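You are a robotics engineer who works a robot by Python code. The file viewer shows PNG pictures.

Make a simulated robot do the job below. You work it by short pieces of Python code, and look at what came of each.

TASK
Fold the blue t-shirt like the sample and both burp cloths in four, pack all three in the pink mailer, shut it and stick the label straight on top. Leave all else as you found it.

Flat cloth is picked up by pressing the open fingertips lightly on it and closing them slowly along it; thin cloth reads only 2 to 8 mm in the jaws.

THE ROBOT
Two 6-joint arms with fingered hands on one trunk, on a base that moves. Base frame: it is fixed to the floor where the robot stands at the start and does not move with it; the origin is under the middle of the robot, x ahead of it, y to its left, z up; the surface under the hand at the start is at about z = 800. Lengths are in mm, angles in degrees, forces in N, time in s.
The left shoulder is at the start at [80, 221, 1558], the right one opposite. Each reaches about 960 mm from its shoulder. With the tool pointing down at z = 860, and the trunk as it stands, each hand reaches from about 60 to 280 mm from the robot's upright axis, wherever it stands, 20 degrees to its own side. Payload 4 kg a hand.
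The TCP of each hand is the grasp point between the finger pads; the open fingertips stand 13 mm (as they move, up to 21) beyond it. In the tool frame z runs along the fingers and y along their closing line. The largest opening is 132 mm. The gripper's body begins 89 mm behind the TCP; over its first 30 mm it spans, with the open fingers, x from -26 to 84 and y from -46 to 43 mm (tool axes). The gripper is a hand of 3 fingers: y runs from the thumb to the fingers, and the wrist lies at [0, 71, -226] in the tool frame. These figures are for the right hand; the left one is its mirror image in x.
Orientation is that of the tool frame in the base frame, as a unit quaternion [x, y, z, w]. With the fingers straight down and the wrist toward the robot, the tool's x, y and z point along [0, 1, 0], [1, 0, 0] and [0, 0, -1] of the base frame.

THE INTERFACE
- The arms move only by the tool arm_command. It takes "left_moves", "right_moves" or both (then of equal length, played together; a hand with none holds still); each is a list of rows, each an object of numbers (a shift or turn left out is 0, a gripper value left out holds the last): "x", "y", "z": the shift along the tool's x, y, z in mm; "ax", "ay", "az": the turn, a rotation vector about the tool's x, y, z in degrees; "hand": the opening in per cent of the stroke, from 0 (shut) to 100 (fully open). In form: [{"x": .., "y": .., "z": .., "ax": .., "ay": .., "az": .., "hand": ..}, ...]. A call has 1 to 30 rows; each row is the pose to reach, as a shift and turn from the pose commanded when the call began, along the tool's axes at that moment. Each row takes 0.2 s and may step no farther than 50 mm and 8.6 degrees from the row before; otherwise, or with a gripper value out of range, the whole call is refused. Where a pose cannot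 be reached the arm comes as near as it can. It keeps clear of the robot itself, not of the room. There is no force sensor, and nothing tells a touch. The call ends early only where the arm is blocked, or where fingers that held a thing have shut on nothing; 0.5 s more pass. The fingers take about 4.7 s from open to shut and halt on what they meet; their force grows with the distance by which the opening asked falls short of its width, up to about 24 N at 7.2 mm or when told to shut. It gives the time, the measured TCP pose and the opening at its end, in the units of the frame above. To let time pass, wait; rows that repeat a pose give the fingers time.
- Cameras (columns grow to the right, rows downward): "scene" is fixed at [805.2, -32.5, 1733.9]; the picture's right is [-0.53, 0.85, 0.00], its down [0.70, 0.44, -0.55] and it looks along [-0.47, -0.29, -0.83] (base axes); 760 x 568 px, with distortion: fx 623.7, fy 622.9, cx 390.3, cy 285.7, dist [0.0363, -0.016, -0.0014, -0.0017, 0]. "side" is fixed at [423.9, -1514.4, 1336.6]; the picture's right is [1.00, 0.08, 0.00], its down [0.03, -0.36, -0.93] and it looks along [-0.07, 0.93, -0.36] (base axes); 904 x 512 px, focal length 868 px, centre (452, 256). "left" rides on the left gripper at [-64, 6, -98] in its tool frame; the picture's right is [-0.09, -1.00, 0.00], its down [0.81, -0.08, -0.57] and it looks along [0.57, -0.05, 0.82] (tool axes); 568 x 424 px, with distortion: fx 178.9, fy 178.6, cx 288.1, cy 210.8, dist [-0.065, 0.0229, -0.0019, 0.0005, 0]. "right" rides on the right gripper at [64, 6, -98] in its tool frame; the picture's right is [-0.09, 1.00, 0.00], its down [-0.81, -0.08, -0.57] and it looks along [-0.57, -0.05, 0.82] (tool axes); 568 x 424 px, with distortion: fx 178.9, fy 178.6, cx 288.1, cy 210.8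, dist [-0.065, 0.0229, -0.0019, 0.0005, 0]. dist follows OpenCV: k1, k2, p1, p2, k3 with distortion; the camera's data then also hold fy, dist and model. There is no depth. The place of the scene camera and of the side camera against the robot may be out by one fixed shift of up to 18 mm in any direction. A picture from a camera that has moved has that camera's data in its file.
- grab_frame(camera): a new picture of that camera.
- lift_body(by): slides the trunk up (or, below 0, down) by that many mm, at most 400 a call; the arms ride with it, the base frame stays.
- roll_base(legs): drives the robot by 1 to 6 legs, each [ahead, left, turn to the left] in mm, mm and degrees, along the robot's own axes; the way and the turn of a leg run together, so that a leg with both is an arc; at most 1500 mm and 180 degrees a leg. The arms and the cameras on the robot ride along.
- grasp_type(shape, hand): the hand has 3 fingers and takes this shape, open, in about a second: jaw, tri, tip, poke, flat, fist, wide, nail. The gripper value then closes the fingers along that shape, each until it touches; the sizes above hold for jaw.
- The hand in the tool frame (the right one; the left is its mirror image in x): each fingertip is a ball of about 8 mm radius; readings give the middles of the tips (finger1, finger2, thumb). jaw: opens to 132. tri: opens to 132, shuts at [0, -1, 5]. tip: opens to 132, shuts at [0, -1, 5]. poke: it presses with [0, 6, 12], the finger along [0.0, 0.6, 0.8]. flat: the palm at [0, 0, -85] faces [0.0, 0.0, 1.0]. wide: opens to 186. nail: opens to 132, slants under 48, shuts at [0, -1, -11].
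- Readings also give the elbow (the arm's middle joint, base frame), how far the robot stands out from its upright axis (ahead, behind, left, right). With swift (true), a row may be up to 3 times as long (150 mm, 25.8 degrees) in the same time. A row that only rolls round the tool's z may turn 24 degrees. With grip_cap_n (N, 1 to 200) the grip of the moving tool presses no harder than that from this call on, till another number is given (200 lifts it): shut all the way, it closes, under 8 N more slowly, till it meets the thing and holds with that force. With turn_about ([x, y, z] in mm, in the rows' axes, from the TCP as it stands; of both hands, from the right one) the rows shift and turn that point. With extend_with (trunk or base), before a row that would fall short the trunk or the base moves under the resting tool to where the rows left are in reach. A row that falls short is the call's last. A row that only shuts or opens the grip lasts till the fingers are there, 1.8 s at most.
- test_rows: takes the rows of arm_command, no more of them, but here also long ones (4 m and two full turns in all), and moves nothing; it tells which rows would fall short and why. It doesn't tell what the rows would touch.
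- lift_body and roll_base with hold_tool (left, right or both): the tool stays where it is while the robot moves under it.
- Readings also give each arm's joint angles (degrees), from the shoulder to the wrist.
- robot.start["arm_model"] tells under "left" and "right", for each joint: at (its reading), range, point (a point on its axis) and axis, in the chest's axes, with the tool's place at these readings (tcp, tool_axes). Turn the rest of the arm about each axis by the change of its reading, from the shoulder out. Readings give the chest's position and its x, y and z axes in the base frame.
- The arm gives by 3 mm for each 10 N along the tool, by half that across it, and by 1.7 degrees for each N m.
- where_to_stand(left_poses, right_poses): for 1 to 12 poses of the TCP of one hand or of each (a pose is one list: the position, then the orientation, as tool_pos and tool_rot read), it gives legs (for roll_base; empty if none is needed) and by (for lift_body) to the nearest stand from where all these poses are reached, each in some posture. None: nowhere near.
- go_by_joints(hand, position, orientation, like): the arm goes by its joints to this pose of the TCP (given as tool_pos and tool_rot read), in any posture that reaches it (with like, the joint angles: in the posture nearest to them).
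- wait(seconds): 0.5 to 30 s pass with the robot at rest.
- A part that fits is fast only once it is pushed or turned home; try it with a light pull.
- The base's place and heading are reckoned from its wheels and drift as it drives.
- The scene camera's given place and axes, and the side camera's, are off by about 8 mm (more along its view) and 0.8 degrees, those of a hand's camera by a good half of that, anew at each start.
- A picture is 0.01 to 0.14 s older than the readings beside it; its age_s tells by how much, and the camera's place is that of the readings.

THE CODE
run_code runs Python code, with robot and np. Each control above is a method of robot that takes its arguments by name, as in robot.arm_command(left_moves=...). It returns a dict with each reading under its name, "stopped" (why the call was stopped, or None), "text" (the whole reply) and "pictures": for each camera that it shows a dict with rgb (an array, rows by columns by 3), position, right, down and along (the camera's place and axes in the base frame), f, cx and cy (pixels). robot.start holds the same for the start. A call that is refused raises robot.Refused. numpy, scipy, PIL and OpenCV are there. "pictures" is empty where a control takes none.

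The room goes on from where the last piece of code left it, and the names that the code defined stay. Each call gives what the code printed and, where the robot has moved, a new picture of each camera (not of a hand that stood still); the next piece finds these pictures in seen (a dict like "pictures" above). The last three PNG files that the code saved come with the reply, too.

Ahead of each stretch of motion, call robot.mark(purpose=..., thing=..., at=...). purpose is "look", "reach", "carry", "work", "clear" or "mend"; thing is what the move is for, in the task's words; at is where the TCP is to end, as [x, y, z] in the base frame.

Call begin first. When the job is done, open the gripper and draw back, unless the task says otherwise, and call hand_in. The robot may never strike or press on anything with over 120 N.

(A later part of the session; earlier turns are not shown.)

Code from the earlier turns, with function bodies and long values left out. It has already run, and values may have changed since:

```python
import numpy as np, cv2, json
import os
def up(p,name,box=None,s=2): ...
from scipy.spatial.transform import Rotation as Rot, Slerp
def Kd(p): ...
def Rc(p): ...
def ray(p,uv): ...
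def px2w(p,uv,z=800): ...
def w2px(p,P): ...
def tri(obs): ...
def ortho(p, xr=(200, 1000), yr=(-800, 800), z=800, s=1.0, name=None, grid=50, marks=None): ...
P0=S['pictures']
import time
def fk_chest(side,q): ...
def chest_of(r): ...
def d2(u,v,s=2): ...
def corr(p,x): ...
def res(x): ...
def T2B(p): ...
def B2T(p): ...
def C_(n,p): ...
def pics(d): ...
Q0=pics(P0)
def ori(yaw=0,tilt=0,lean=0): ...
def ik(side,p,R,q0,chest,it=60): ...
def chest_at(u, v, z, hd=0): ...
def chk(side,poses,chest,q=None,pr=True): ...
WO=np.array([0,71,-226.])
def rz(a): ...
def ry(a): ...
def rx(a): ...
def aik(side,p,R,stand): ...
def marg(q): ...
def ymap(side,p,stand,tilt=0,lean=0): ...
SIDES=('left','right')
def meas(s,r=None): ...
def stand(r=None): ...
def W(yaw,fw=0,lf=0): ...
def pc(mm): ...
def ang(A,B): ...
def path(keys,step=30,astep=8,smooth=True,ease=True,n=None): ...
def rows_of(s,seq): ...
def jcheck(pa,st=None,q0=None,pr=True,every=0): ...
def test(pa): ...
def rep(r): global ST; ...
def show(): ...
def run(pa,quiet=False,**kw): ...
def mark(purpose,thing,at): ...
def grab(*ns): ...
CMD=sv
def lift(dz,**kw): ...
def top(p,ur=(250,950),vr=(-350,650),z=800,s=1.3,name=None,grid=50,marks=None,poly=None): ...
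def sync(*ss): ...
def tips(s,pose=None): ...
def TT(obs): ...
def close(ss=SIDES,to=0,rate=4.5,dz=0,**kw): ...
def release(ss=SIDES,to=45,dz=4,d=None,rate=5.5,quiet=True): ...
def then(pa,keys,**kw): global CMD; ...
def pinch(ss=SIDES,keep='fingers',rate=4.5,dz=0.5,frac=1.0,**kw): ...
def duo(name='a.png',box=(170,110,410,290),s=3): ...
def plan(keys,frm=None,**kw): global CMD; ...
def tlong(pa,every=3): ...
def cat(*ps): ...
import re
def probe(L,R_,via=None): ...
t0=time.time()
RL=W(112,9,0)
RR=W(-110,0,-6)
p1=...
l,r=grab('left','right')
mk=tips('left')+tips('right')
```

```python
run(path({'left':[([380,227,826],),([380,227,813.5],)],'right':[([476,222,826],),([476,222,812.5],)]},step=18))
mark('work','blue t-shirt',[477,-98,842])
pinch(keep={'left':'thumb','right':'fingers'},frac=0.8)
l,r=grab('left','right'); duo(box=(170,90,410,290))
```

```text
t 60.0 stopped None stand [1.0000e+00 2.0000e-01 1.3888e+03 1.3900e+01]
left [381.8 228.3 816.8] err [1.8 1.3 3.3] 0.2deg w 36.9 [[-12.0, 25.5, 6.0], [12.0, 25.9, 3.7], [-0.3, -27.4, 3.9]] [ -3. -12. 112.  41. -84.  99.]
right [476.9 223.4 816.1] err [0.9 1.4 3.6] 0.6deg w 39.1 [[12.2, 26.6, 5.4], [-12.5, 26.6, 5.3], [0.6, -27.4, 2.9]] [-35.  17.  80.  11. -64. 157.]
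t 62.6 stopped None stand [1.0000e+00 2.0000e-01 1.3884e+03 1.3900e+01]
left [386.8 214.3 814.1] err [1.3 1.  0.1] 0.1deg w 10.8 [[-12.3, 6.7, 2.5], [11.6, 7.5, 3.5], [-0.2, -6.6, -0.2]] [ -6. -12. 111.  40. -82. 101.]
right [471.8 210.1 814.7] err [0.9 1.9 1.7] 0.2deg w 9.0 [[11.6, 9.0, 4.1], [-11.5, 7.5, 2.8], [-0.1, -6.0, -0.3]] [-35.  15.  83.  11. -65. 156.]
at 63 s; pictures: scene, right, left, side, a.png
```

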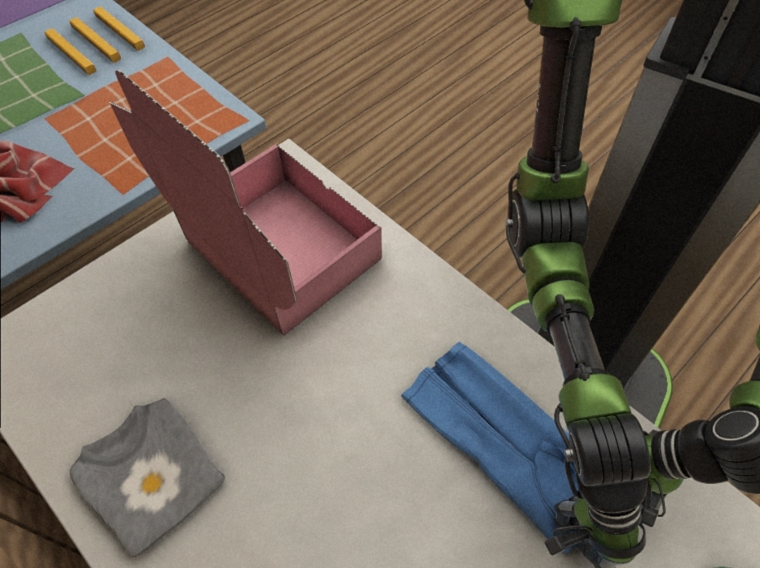

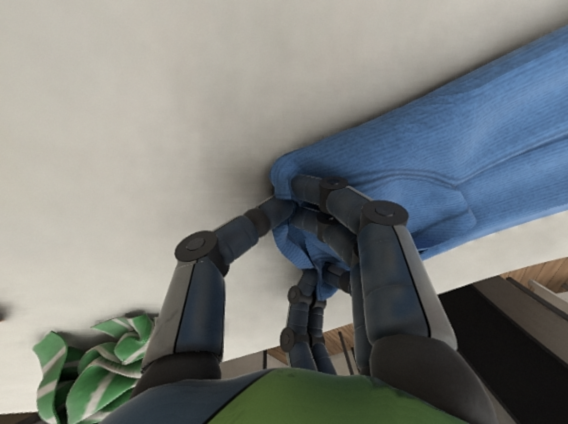

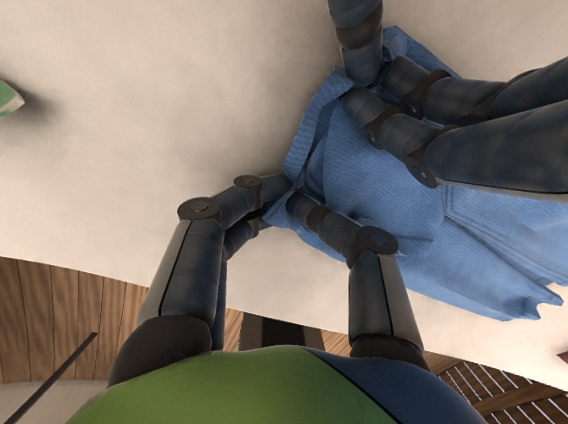

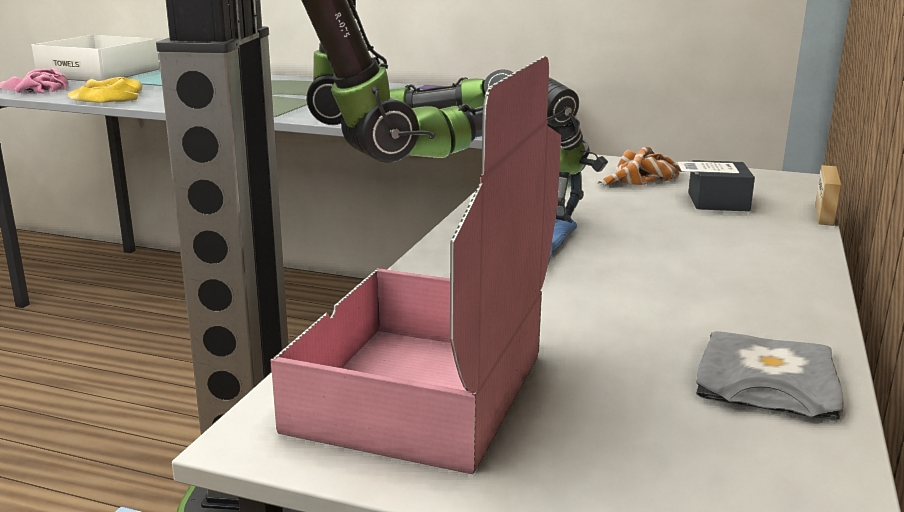

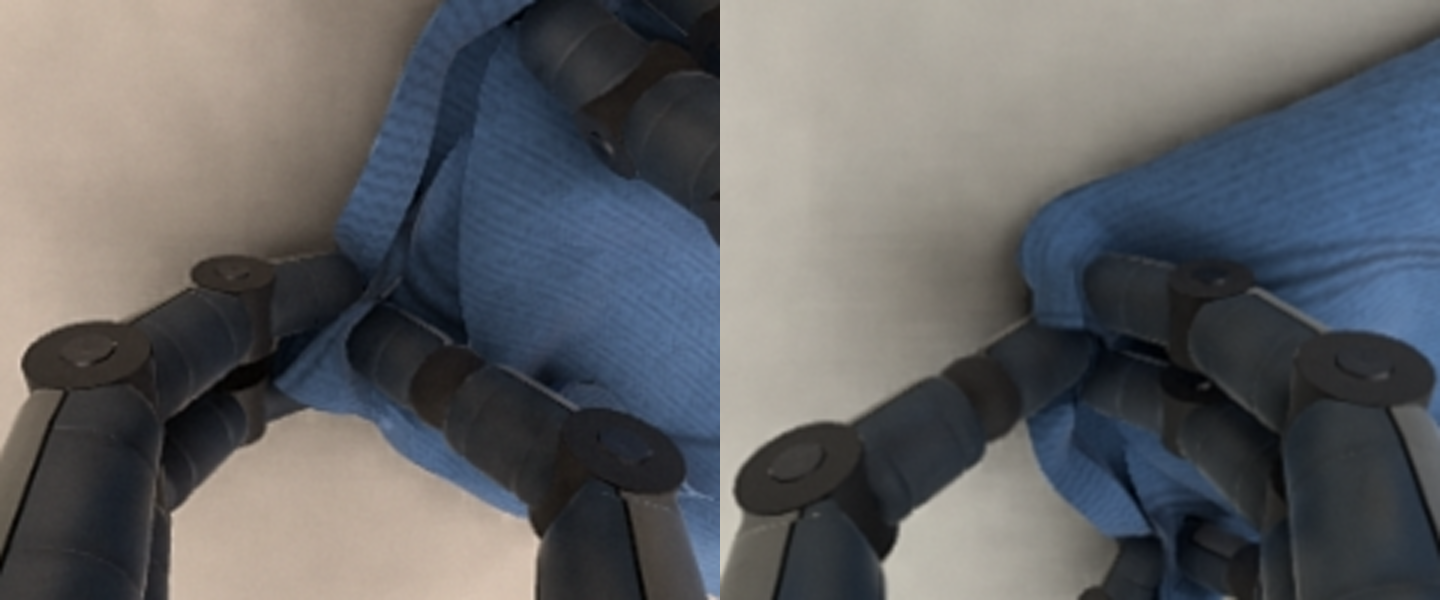

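```python
pa=path({'left':[([384,185,878],W(112,13,3)),([384,120,930],W(112,17,9)),([384,45,938],W(112,18,16)),([384,-25,902],W(112,17,24))],
         'right':[([474,182,878],W(-110,0,1)),([474,118,930],W(-110,2,9)),([474,44,938],W(-110,3,16)),([474,-25,902],W(-110,3,24))]},step=24)
jcheck(pa); run(pa)
l,r,sc=grab('left','right','scene')
top(sc,ur=(280,620),vr=(-200,320),s=2,z=804,name='a.png')
```

```text
left 14 rows; reach margin 246 joint margin 16 (row 6) max jump 6 end [-61.   3. 110. -11. -82. 149.]
right 14 rows; reach margin 143 joint margin 16 (row 0) max jump 6 end [ 11. -11. 118.  59. -81. 120.]
t 66.8 stopped None stand [1.0000e+00 2.0000e-01 1.3884e+03 1.3900e+01]
left [385.5 -24.4 901.1] err [ 1.5  0.6 -0.9] 0.4deg w 6.8 [[-11.5, 7.3, 4.3], [11.8, 8.8, 4.5], [-0.7, -7.2, 1.9]] [-61.   4. 110. -10. -82. 149.]
right [474.1 -25.4 901.5] err [ 0.1 -0.4 -0.5] 0.5deg w 8.4 [[11.6, 9.0, 4.1], [-12.2, 7.2, 1.7], [-0.2, -5.5, 0.0]] [ 11. -10. 118.  58. -81. 121.]
at 67 s; pictures: scene, right, left, side, a.png
```

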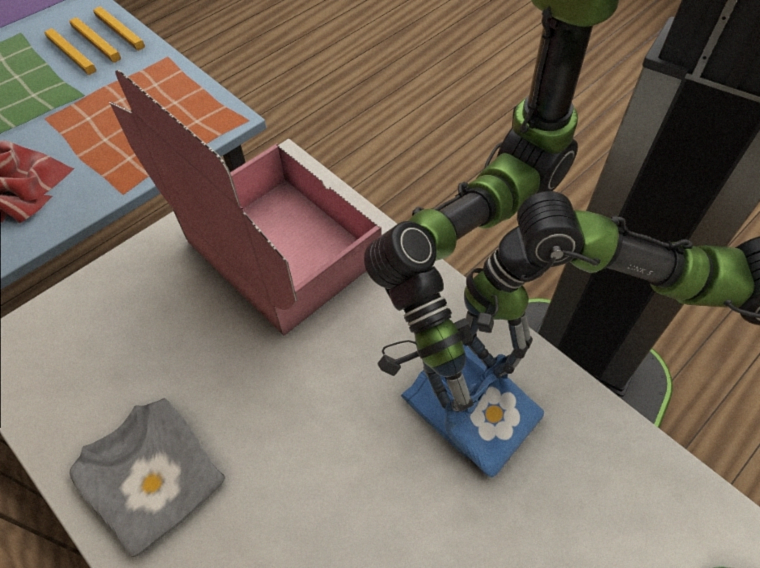

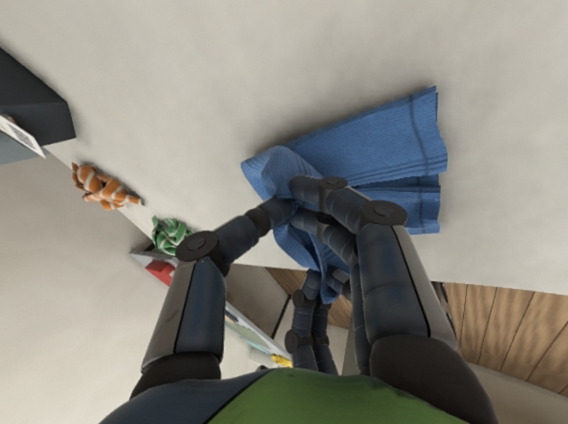

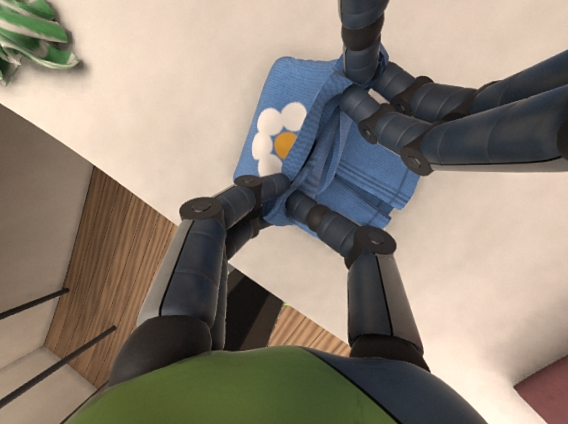

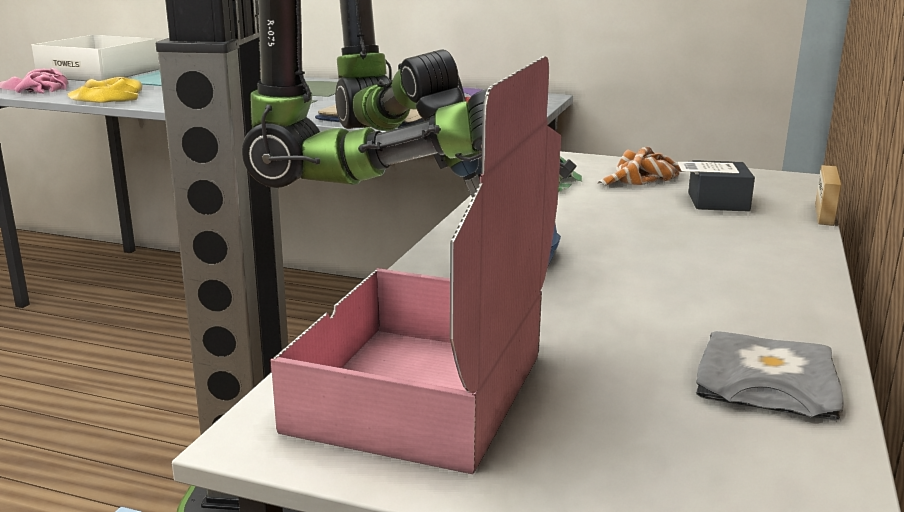

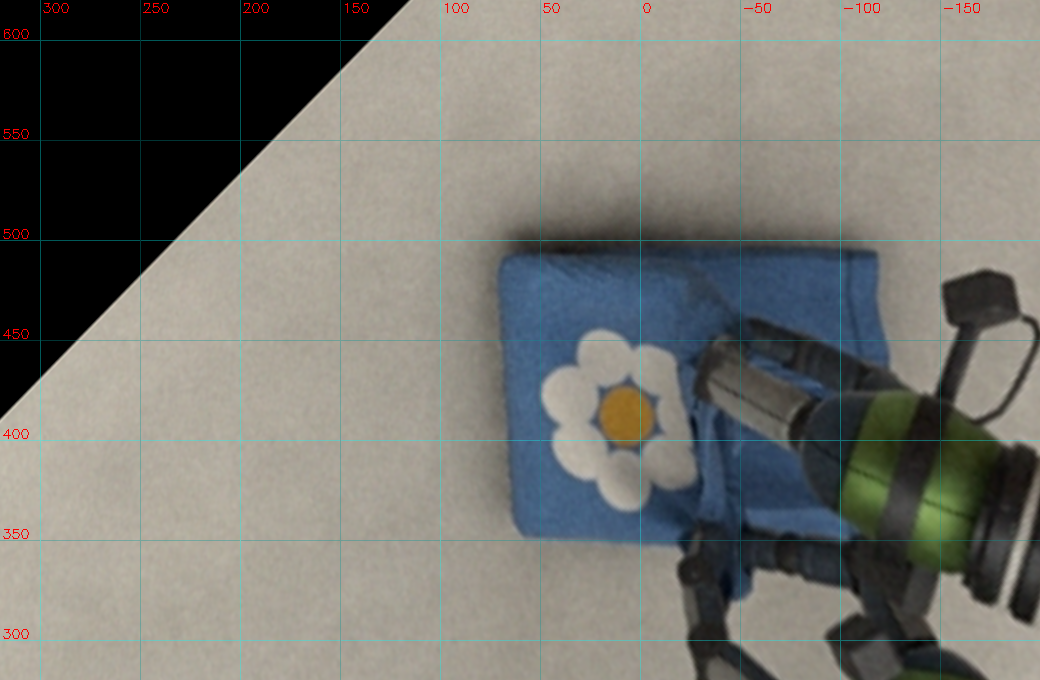

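```python
pa=path({'left':[([384,-58,872],W(112,16,28)),([384,-80,838],W(112,15,32))],
         'right':[([474,-57,872],W(-110,3,28)),([474,-78,838],W(-110,3,32))]},step=18)
jcheck(pa); run(pa)
l,r,sc=grab('left','right','scene')
top(sc,ur=(300,560),vr=(-200,130),s=3,z=815,name='a.png'); duo('b.png',box=(150,60,430,340),s=2.5)
```

```text
left 6 rows; reach margin 148 joint margin 14 (row 5) max jump 5 end [-68.  12.  87. -18. -77. 158.]
right 6 rows; reach margin 217 joint margin 29 (row 5) max jump 4 end [ 25. -11. 104.  71. -87. 102.]
t 68.5 stopped None stand [1.0000e+00 2.0000e-01 1.3884e+03 1.3900e+01]
left [384.8 -79.9 837.6] err [ 0.8  0.1 -0.4] 0.2deg w 6.8 [[-11.5, 7.3, 4.3], [11.8, 8.8, 4.5], [-0.7, -7.2, 1.9]] [-68.  13.  87. -18. -77. 157.]
right [473.8 -78.5 837.8] err [-0.2 -0.5 -0.2] 0.2deg w 8.4 [[11.6, 9.0, 4.1], [-12.2, 7.2, 1.7], [-0.2, -5.5, 0.0]] [ 25. -11. 104.  71. -87. 102.]
at 71 s; pictures: scene, right, left, side, a.png, b.png
```

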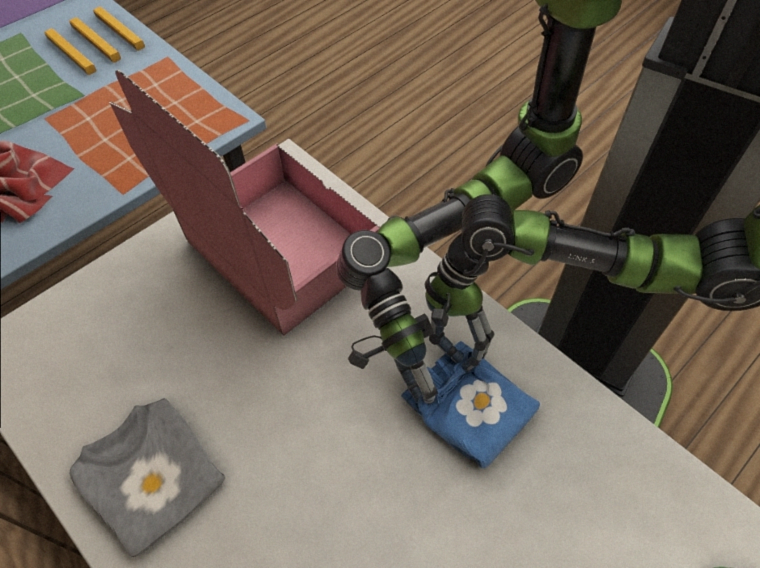

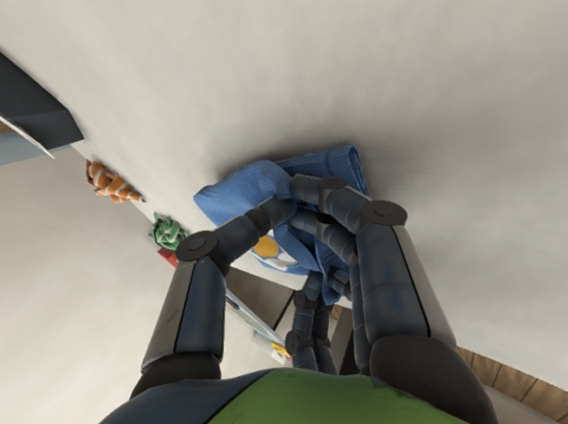

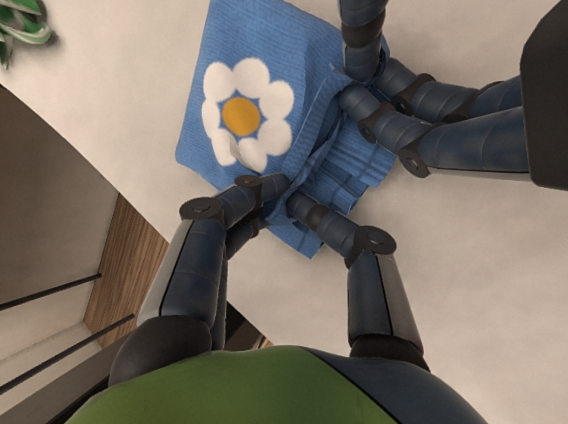

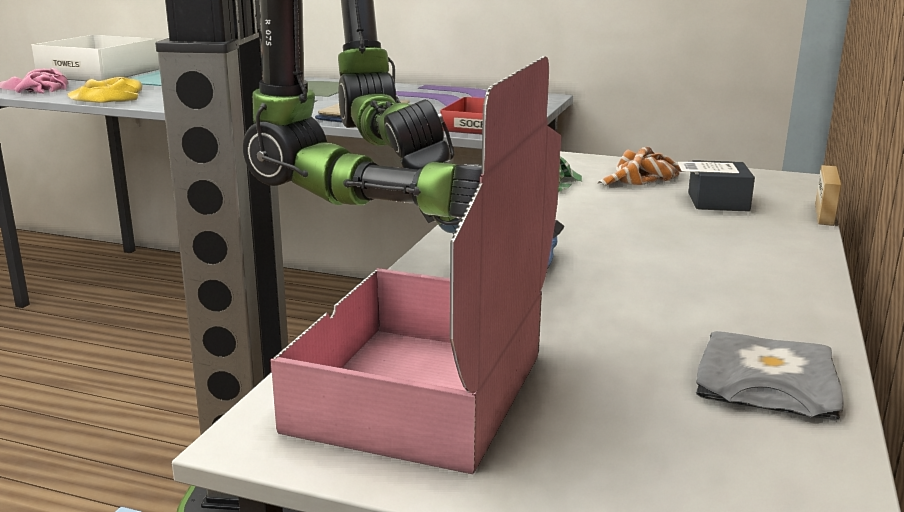

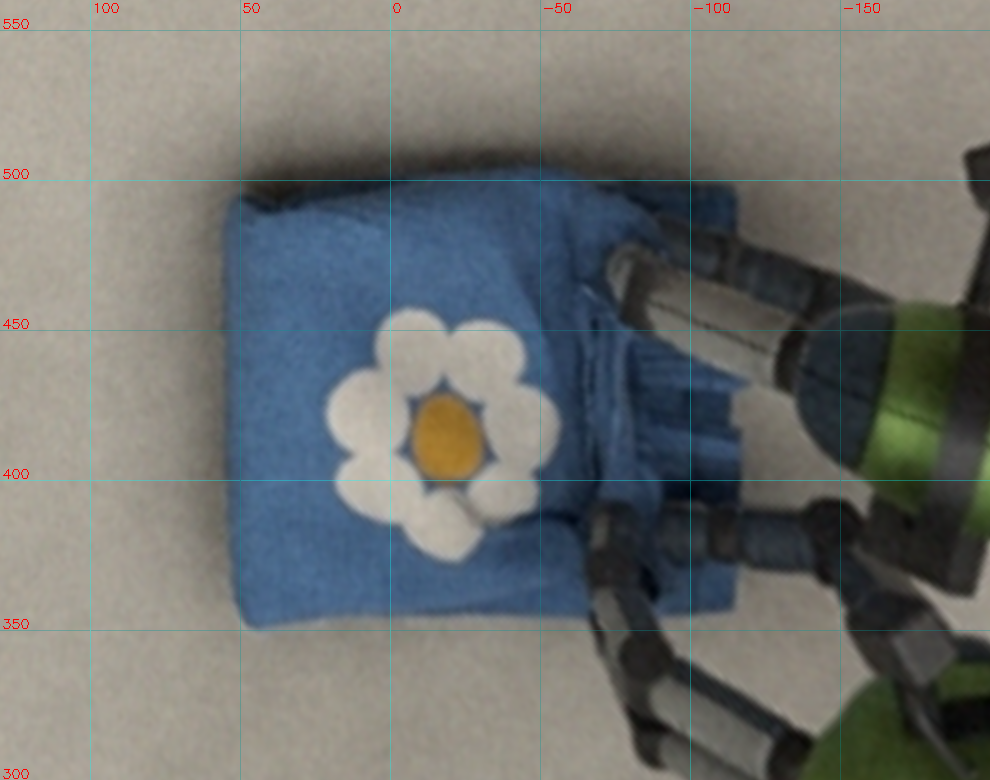

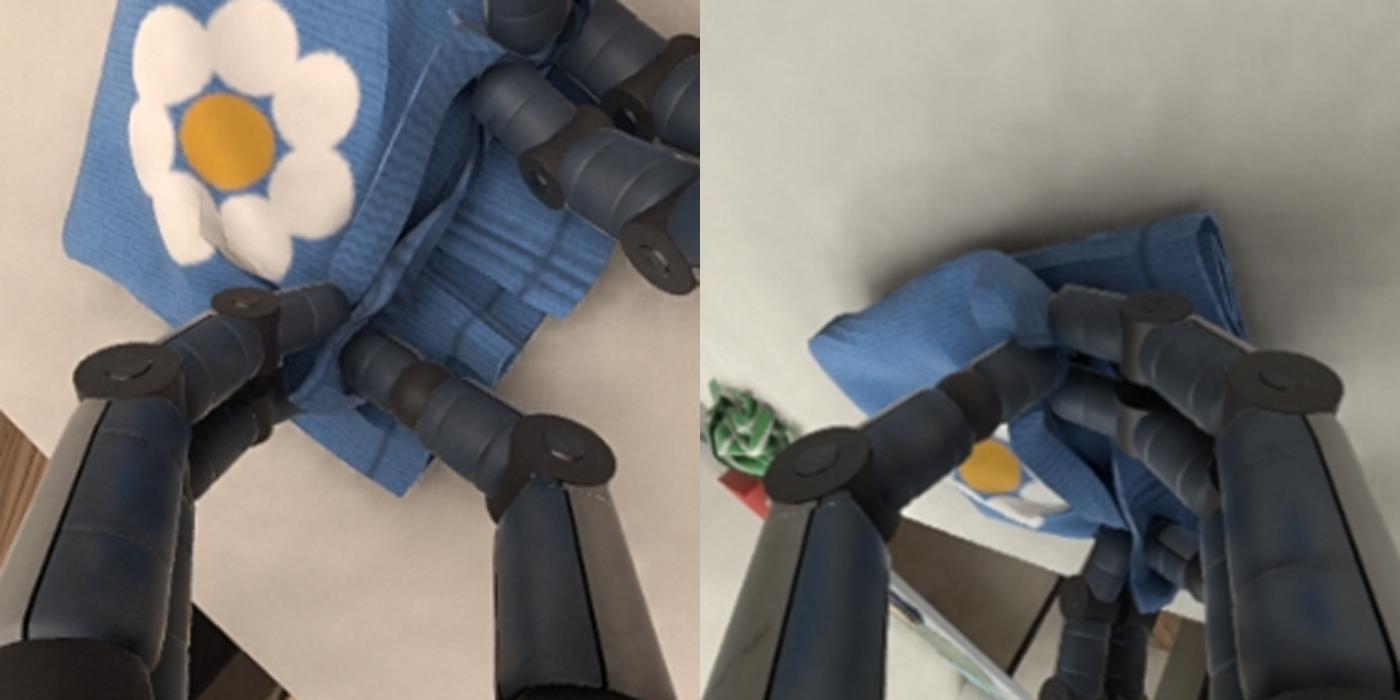

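```python
mark('clear','blue t-shirt',[474,-120,920])
pa=path({'left':[([384,-86,836],W(112,15,28),0),([384,-101,837],W(112,14,18),pc(28)),([384,-120,840],W(112,13,12),pc(34))],
         'right':[([474,-84,836],W(-110,3,28),0),([474,-99,837],W(-110,3,18),pc(28)),([474,-118,840],W(-110,3,12),pc(34))]},step=6,astep=2.2,smooth=False,ease=False)
pb=plan({'left':[([384,-118,885],W(115,13,8)),([400,20,935],W(135,13,0))],'right':[([474,-122,885],W(-113,5,8)),([480,-150,925],W(-130,12,3))]},pa,step=35)
al=cat(pa,pb); jcheck(al); run(al)
l,r,sc=grab('left','right','scene')
top(sc,ur=(300,560),vr=(-200,130),s=3,z=820,name='a.png')
```

```text
left 17 rows; reach margin 152 joint margin 7 (row 14) max jump 6 end [-45.  -6. 125.   4. -69. 163.]
right 17 rows; reach margin 221 joint margin 15 (row 16) max jump 6 end [ 19. -16. 132.  36. -79. 128.]
t 75.8 stopped None stand [1.0000e+00 2.0000e-01 1.3884e+03 1.3900e+01]
left [401.1  20.8 934.4] err [ 1.1  0.8 -0.6] 0.3deg w 34.1 [[-12.6, 24.8, 4.8], [12.1, 25.2, 4.7], [0.4, -26.0, 4.2]] [-44.  -6. 124.   5. -69. 162.]
right [ 480.6 -150.6  924.5] err [ 0.6 -0.6 -0.5] 0.3deg w 32.2 [[11.7, 24.6, 6.5], [-12.1, 24.7, 6.1], [0.4, -26.3, 4.0]] [ 19. -16. 132.  35. -80. 128.]
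at 76 s; pictures: scene, right, left, side, a.png
```

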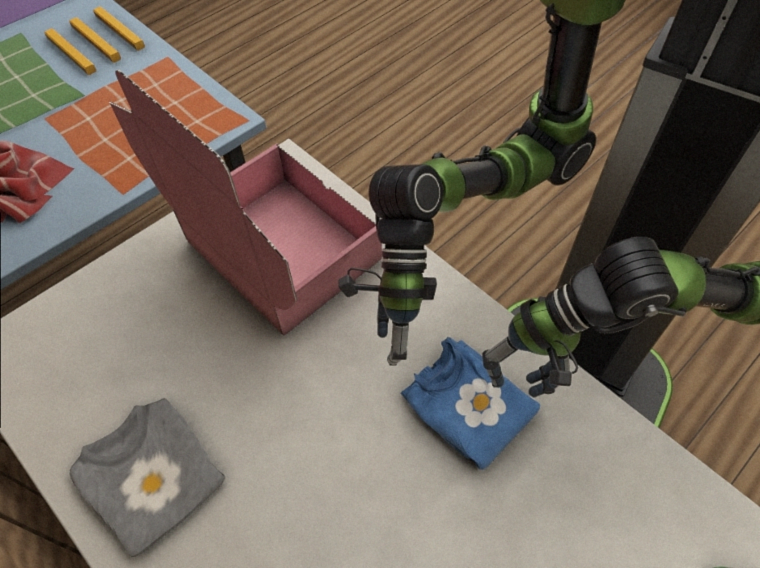

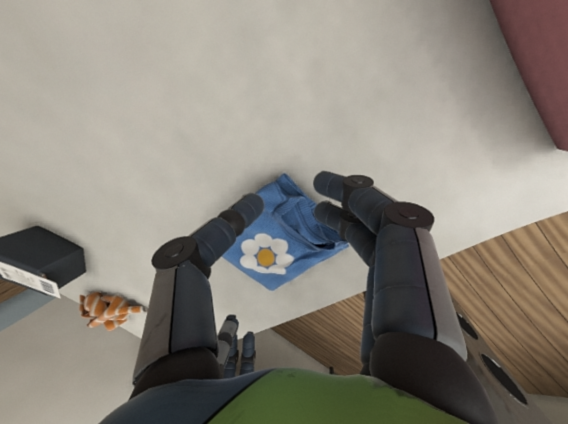

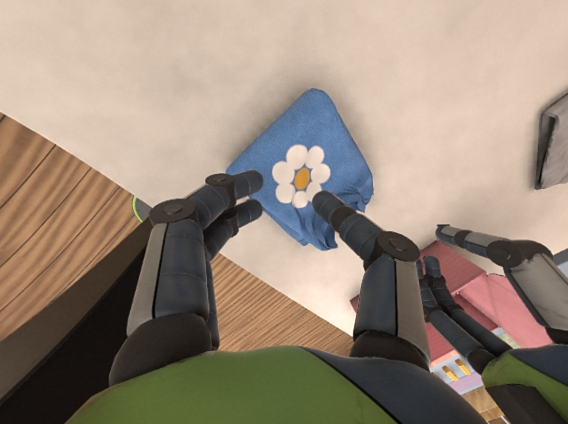

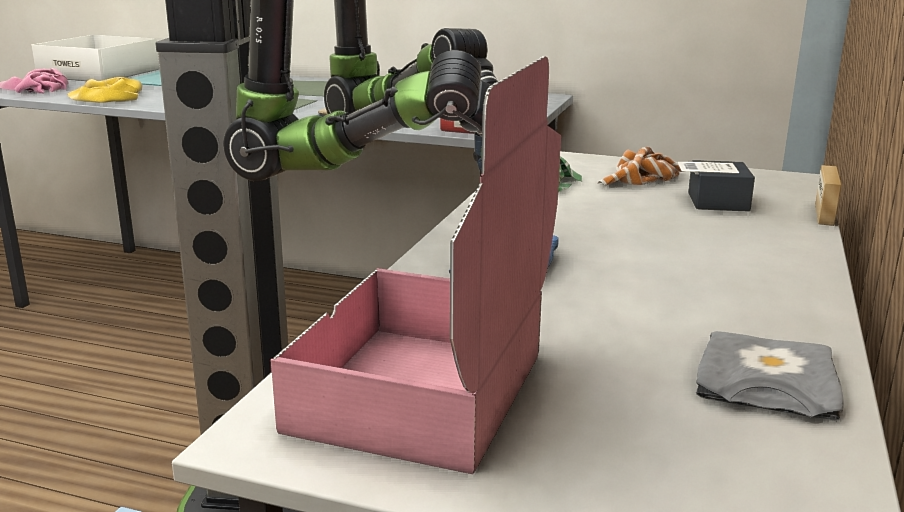

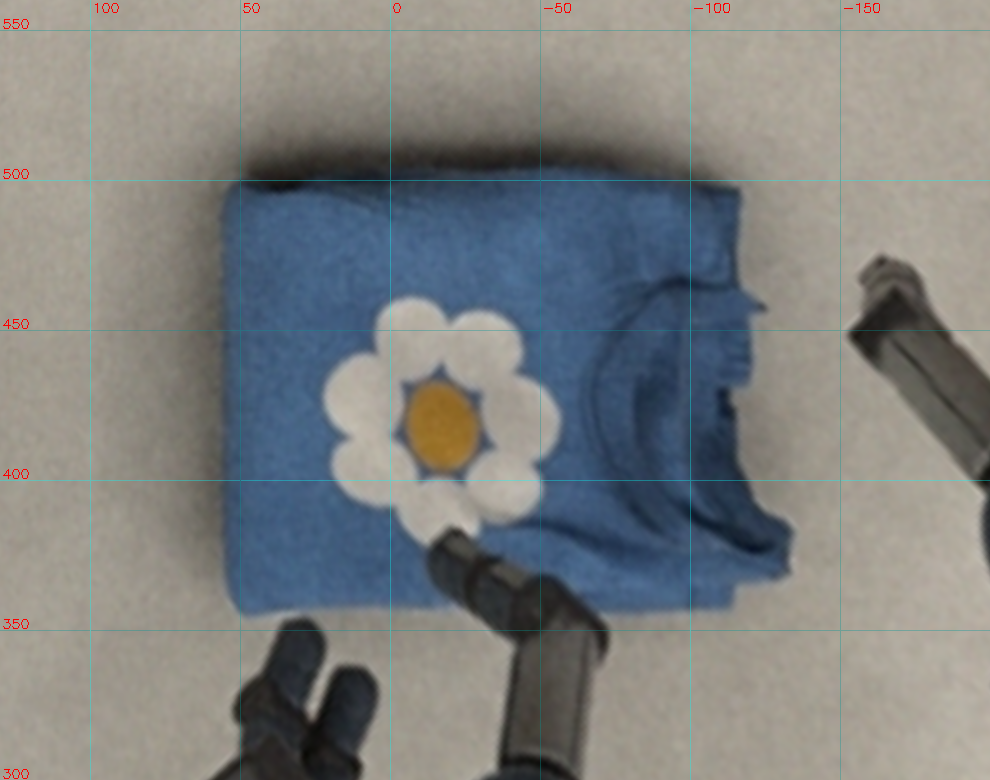

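```python
print(TT([(l,(302,179)),(r,(265,257)),(sc,(482,402))]))
def roll_to(u,v,hd=0,**kw):
    s0=stand(); th=hd-s0[3]; d=rz(-(s0[3]+th/2))@np.array([u-s0[0],v-s0[1],0])
    k=1 if abs(th)<.1 else np.radians(th/2)/np.sin(np.radians(th/2))
    m0={s:meas(s) for s in SIDES}
    r=robot.roll_base(legs=[[float(d[0]*k),float(d[1]*k),float(th)]],**kw); rep(r)
    for s in SIDES:
        p,R=meas(s); D=R@m0[s][1].T; a=Rot.from_matrix(D).as_rotvec(degrees=True)[2]
        if kw.get('hold_tool') in (s,'both'): continue
        CMD[s][1]=rz(stand()[3]-s0[3])@CMD[s][1]; CMD[s][0]=p+rz(a)@(CMD[s][0]-m0[s][0])
    show()
mark('reach','green burp cloth',[400,400,950])
roll_to(20,220,0)
pa=path({'left':[([400,400,950],W(150,5),pc(40))],'right':[([470,130,950],W(-135,8),pc(40))]},step=42); jcheck(pa); run(pa)
l,r,sd=grab('left','right','side')
top(l,ur=(250,750),vr=(250,720),s=2,z=820,name='a.png'); up(l,'b.png',box=(130,20,450,330),s=3.5)
```

```text
(array([421.6, -12.5, 831.4]), [0.4, 0.1, 0.5])
t 78.0 stopped None stand [1.6800e+01 2.1640e+02 1.3884e+03 2.0000e-01]
left [413.6 141.4 934.3] err [ 1.3  0.6 -0.6] 0.3deg w 34.1 [[-12.6, 24.8, 4.8], [12.1, 25.2, 4.7], [0.4, -26.0, 4.2]] [-45.  -6. 124.   5. -69. 162.]
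right [449.3 -43.4 924.6] err [ 0.4 -0.7 -0.5] 0.2deg w 32.2 [[11.7, 24.6, 6.5], [-12.1, 24.7, 6.1], [0.4, -26.3, 4.0]] [ 19. -16. 132.  36. -79. 128.]
left 8 rows; reach margin 328 joint margin 6 (row 7) max jump 8 end [ -1. -20. 141.  19. -81. 154.]
right 8 rows; reach margin 346 joint margin 14 (row 2) max jump 5 end [-16.  -7. 130.  17. -80. 153.]
t 80.3 stopped None stand [1.6700e+01 2.1630e+02 1.3884e+03 2.0000e-01]
left [401.7 399.8 948.7] err [ 1.7 -0.2 -1.3] 0.4deg w 38.8 [[-11.7, 27.3, 5.4], [11.3, 27.1, 5.3], [-0.2, -29.0, 3.9]] [ -0. -20. 141.  19. -80. 153.]
right [470.6 128.5 949.5] err [ 0.6 -1.5 -0.5] 0.3deg w 37.2 [[11.7, 27.1, 6.1], [-12.2, 27.0, 6.0], [0.5, -28.9, 4.2]] [-16.  -7. 130.  16. -80. 152.]
at 80 s; pictures: scene, right, left, side, a.png, b.png
```

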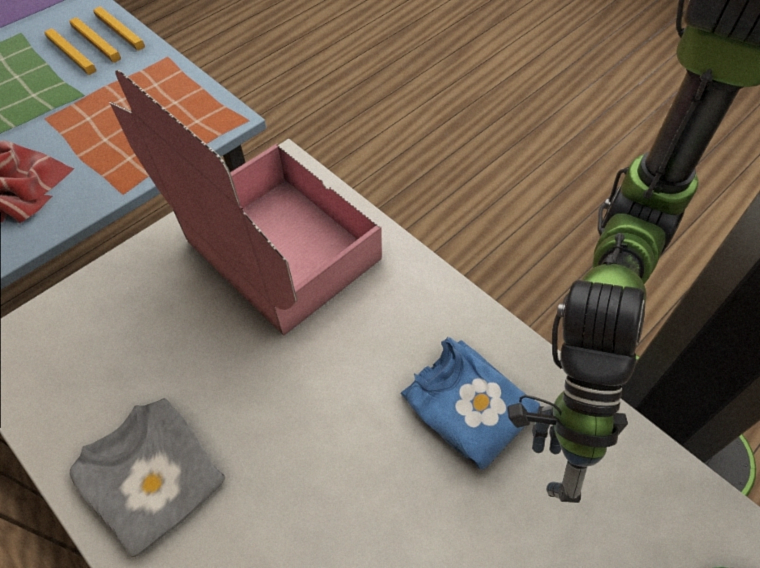

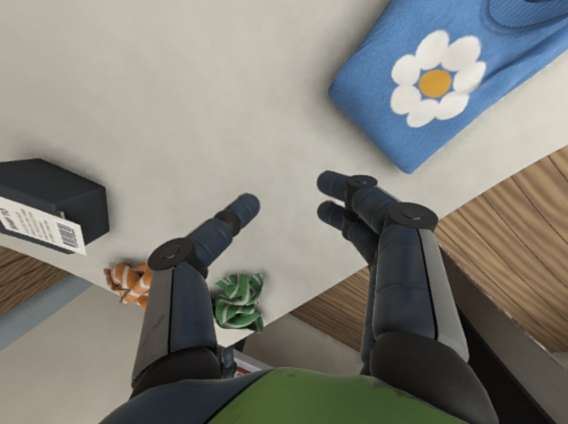

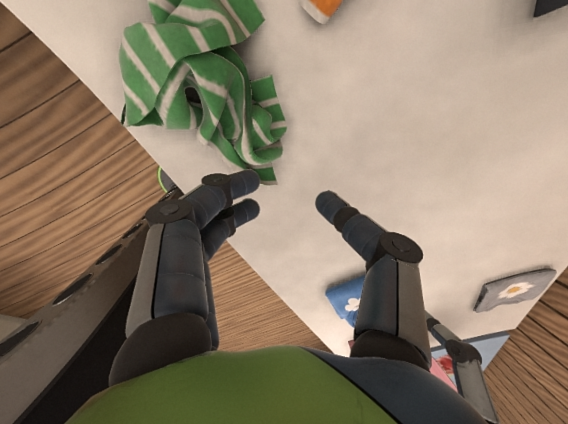

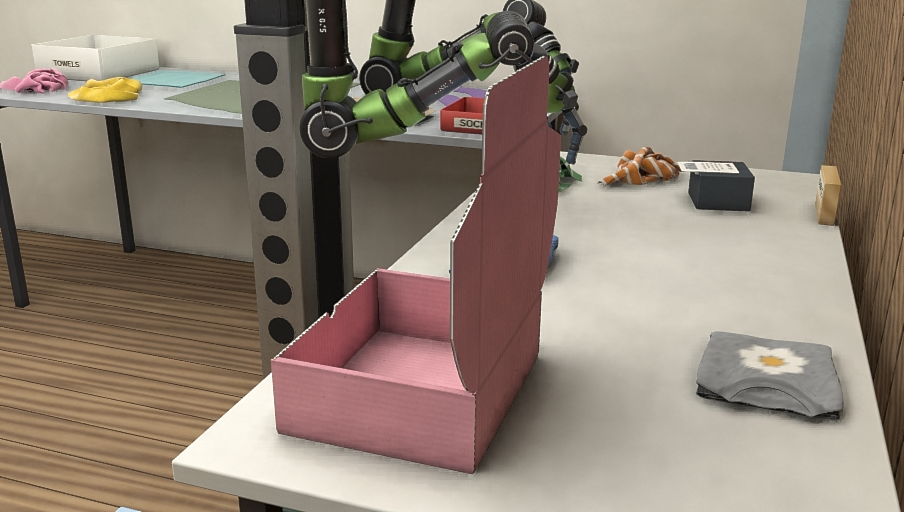

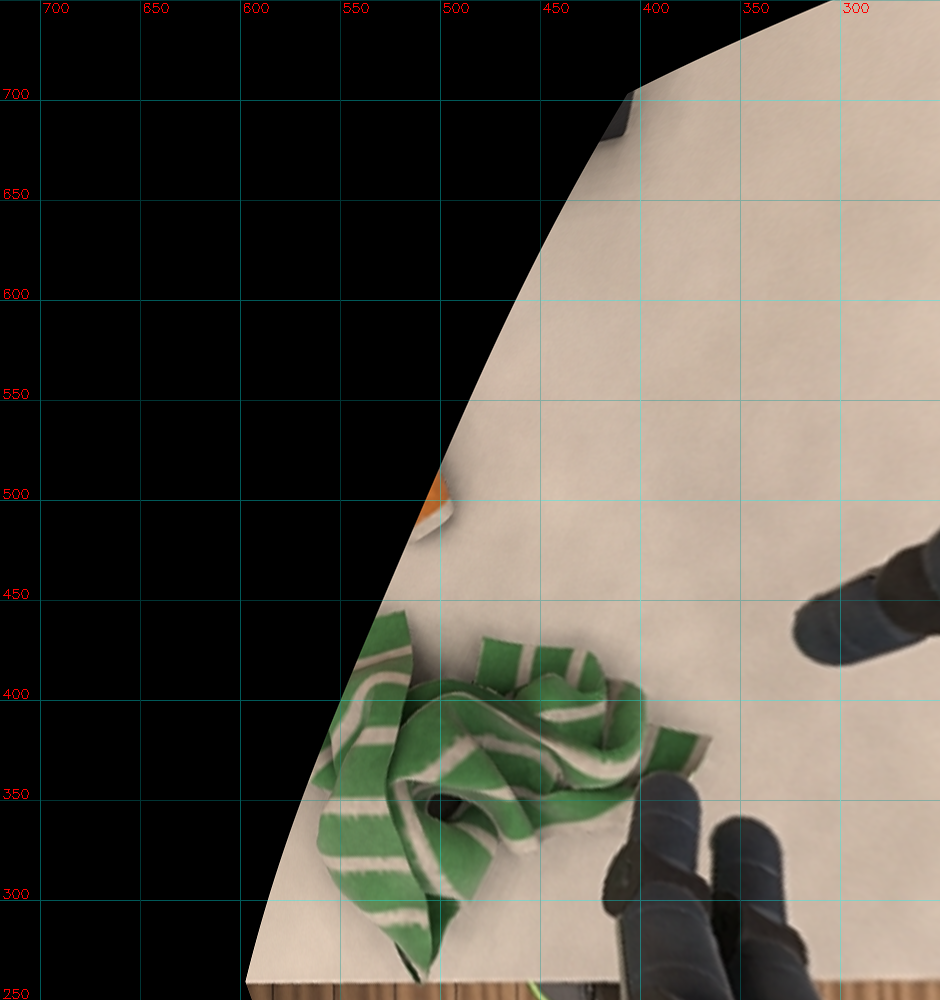

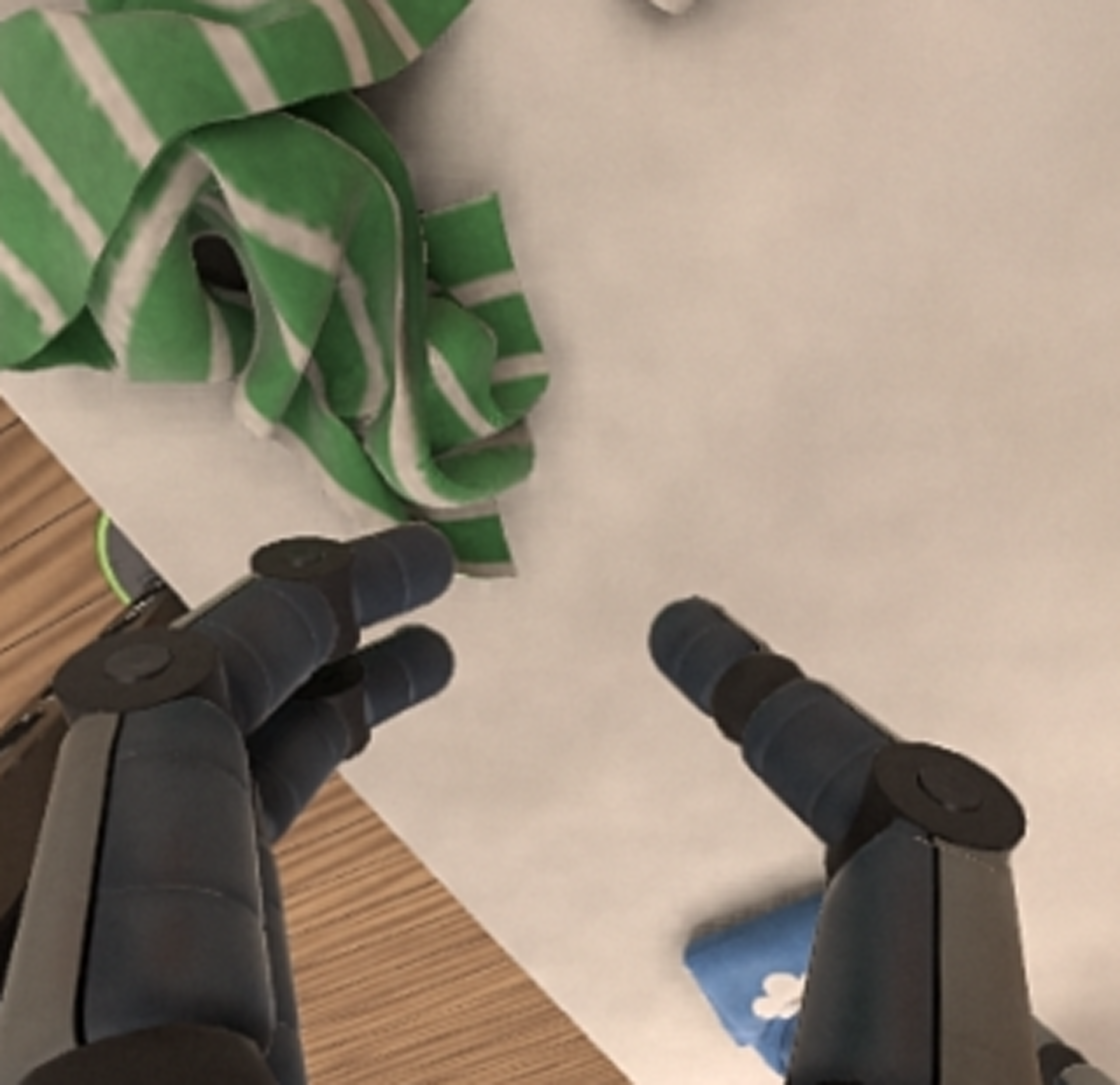

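```python
fs=sorted(os.listdir('pics')); print(len(fs),fs[-14:])
G1=dict(l=l,r=r,sd=sd)
up(l,'a.png',box=(110,0,320,200),s=5.5); up(r,'b.png',box=(200,260,290,345),s=9); up(P0['left'],'c.png',box=(190,260,340,335),s=9)
```

```text
280 ['109_left.json', '109_left.png', '110_right.json', '110_right.png', '111_side.json', '111_side.png', '112_left.json', '112_left.png', '112_right.json', '112_right.png', '112_scene.json', '112_scene.png', '112_side.json', '112_side.png']
at 80 s; pictures: a.png, b.png, c.png
```

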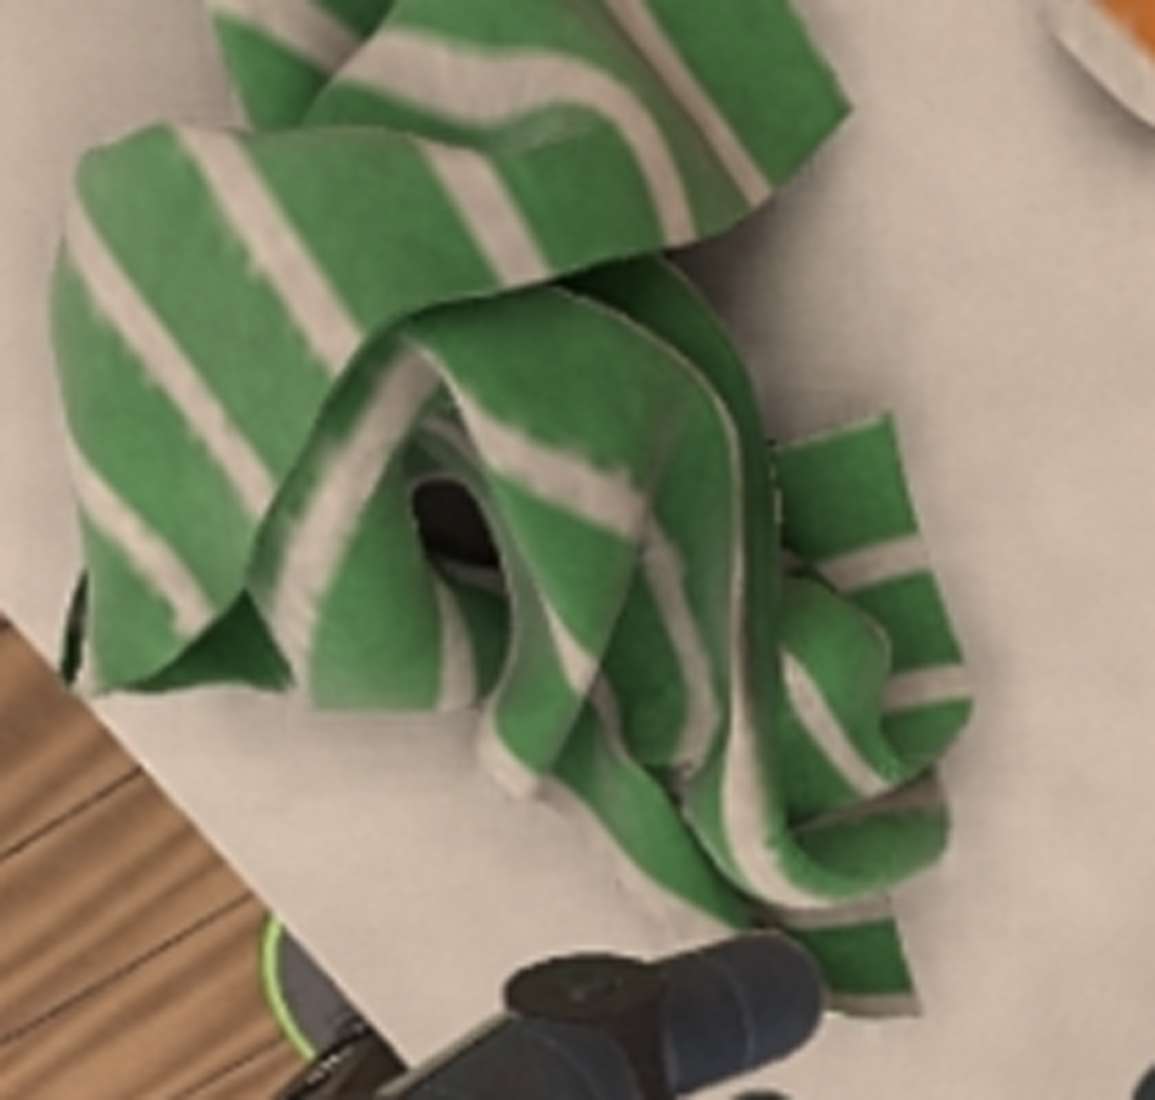

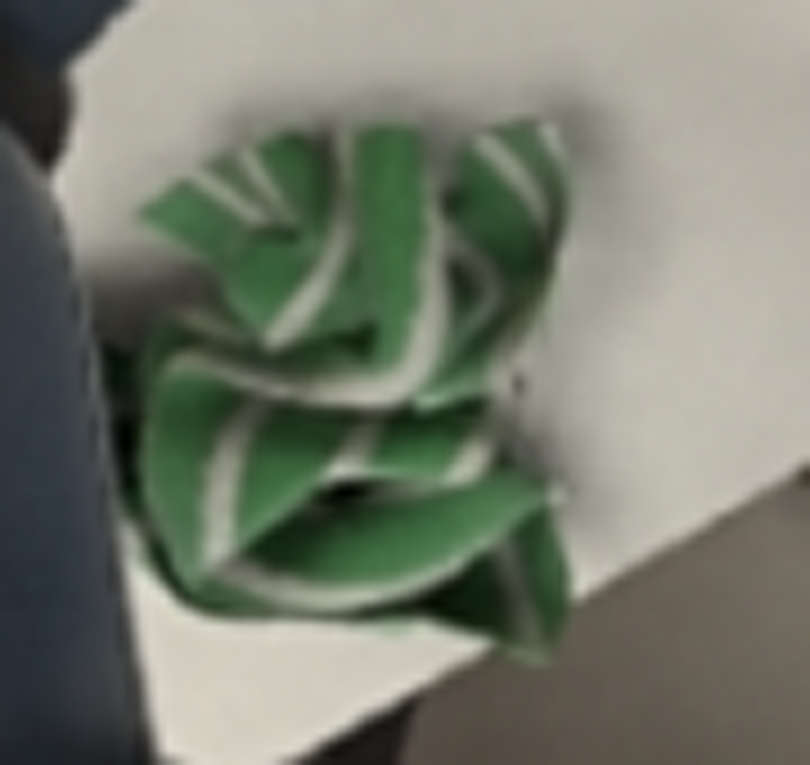

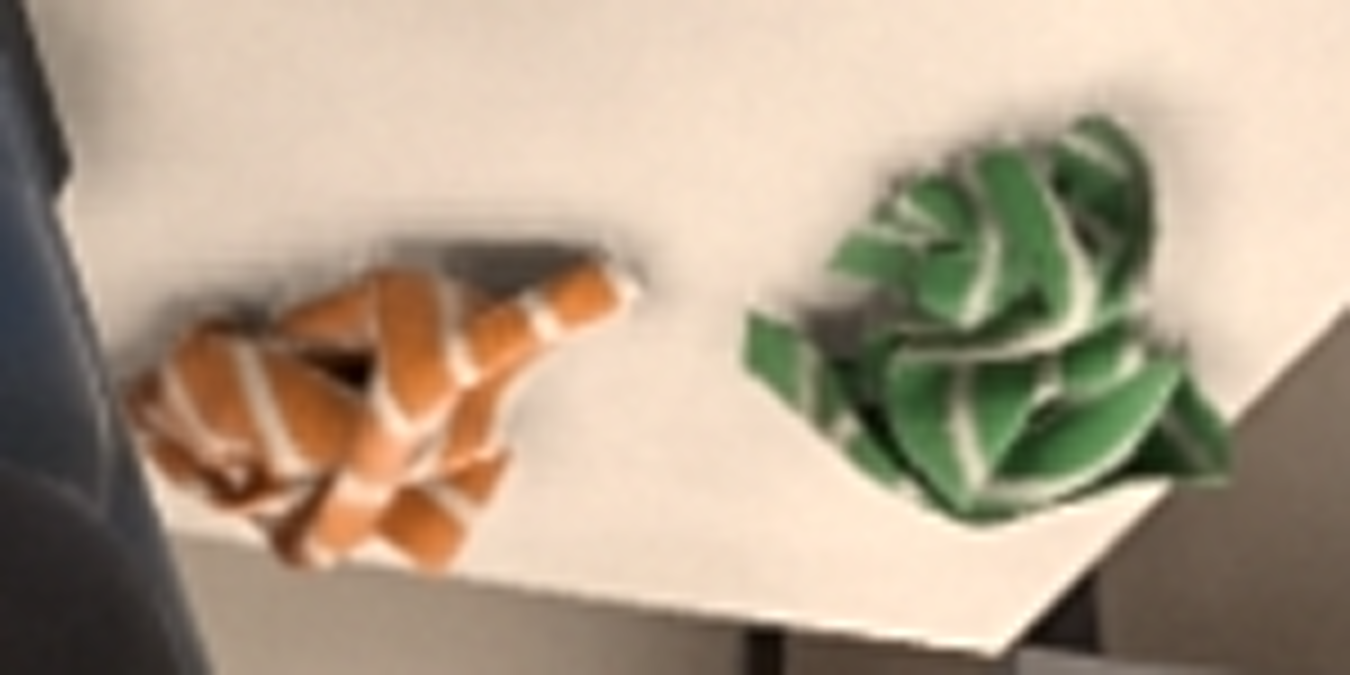

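```python
print('flower now',B2T(px2w(r,(435,82),831.4)).round(1))
print('P',TT([(l,(271.4,74.5)),(r,(215.1,283.2))]),TT([(l,(271.4,74.5)),(Q0['left'],(281.8,289.3))]))
print('Q',TT([(l,(276.5,184.1)),(r,(259.5,272.9))]),TT([(l,(276.5,184.1)),(Q0['left'],(311.8,272.6))]))
print('R',TT([(l,(264.1,19.2)),(Q0['left'],(272.8,294.5))]),TT([(l,(264.1,19.2)),(sd,(582,176))]))
top(l,ur=(300,500),vr=(320,540),s=4.5,z=802,name='a.png',grid=10)
for yl,fl,yr,fr in[(90,0,-90,8),(95,-4,-100,8),(90,0,-150,0),(80,0,-110,10),(70,0,-120,5)]:
    print(yl,fl,yr,fr,probe([([428,470,900],W(yl,fl),26),([428,470,813],W(yl,fl),26)],[([378,300,900],W(yr,fr),26),([378,360,814],W(yr,fr),26)]))
```

```text
flower now [424.3 -15.7 831.4]
P (array([431.2, 479.8, 800.7]), [1.6, 1.6]) (array([431.9, 480. , 798. ]), [1.0, 1.0])
Q (array([379.3, 359.8, 807.9]), [0.7, 0.7]) (array([380.9, 359.9, 806.3]), [2.6, 2.6])
R (array([447.2, 524.5, 794.6]), [0.2, 0.2]) (array([446.8, 520.7, 811.5]), [1.2, 1.2])
90 0 -90 8 left row 1, 2  joint 5 at its end (1 is at the shoulder) 11.0 mm and 7.0 degrees
95 -4 -100 8 left row 1, 2  joint 5 at its end (1 is at the shoulder) 10.0 mm and 6.0 degrees
90 0 -150 0 left row 1, 2  joint 5 at its end (1 is at the shoulder) 11.0 mm and 7.0 degrees | right row 1, 2  joint 6 at its end (1 is at the shoulder) 115.0 mm and 10.0 degrees
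80 0 -110 10 left row 1, 2  joint 5 at its end (1 is at the shoulder) 21.0 mm and 16.0 degrees
70 0 -120 5 left row 1, 2  joint 5 at its end (1 is at the shoulder) 29.0 mm and 26.0 degrees
at 80 s; pictures: scene, side, a.png
```

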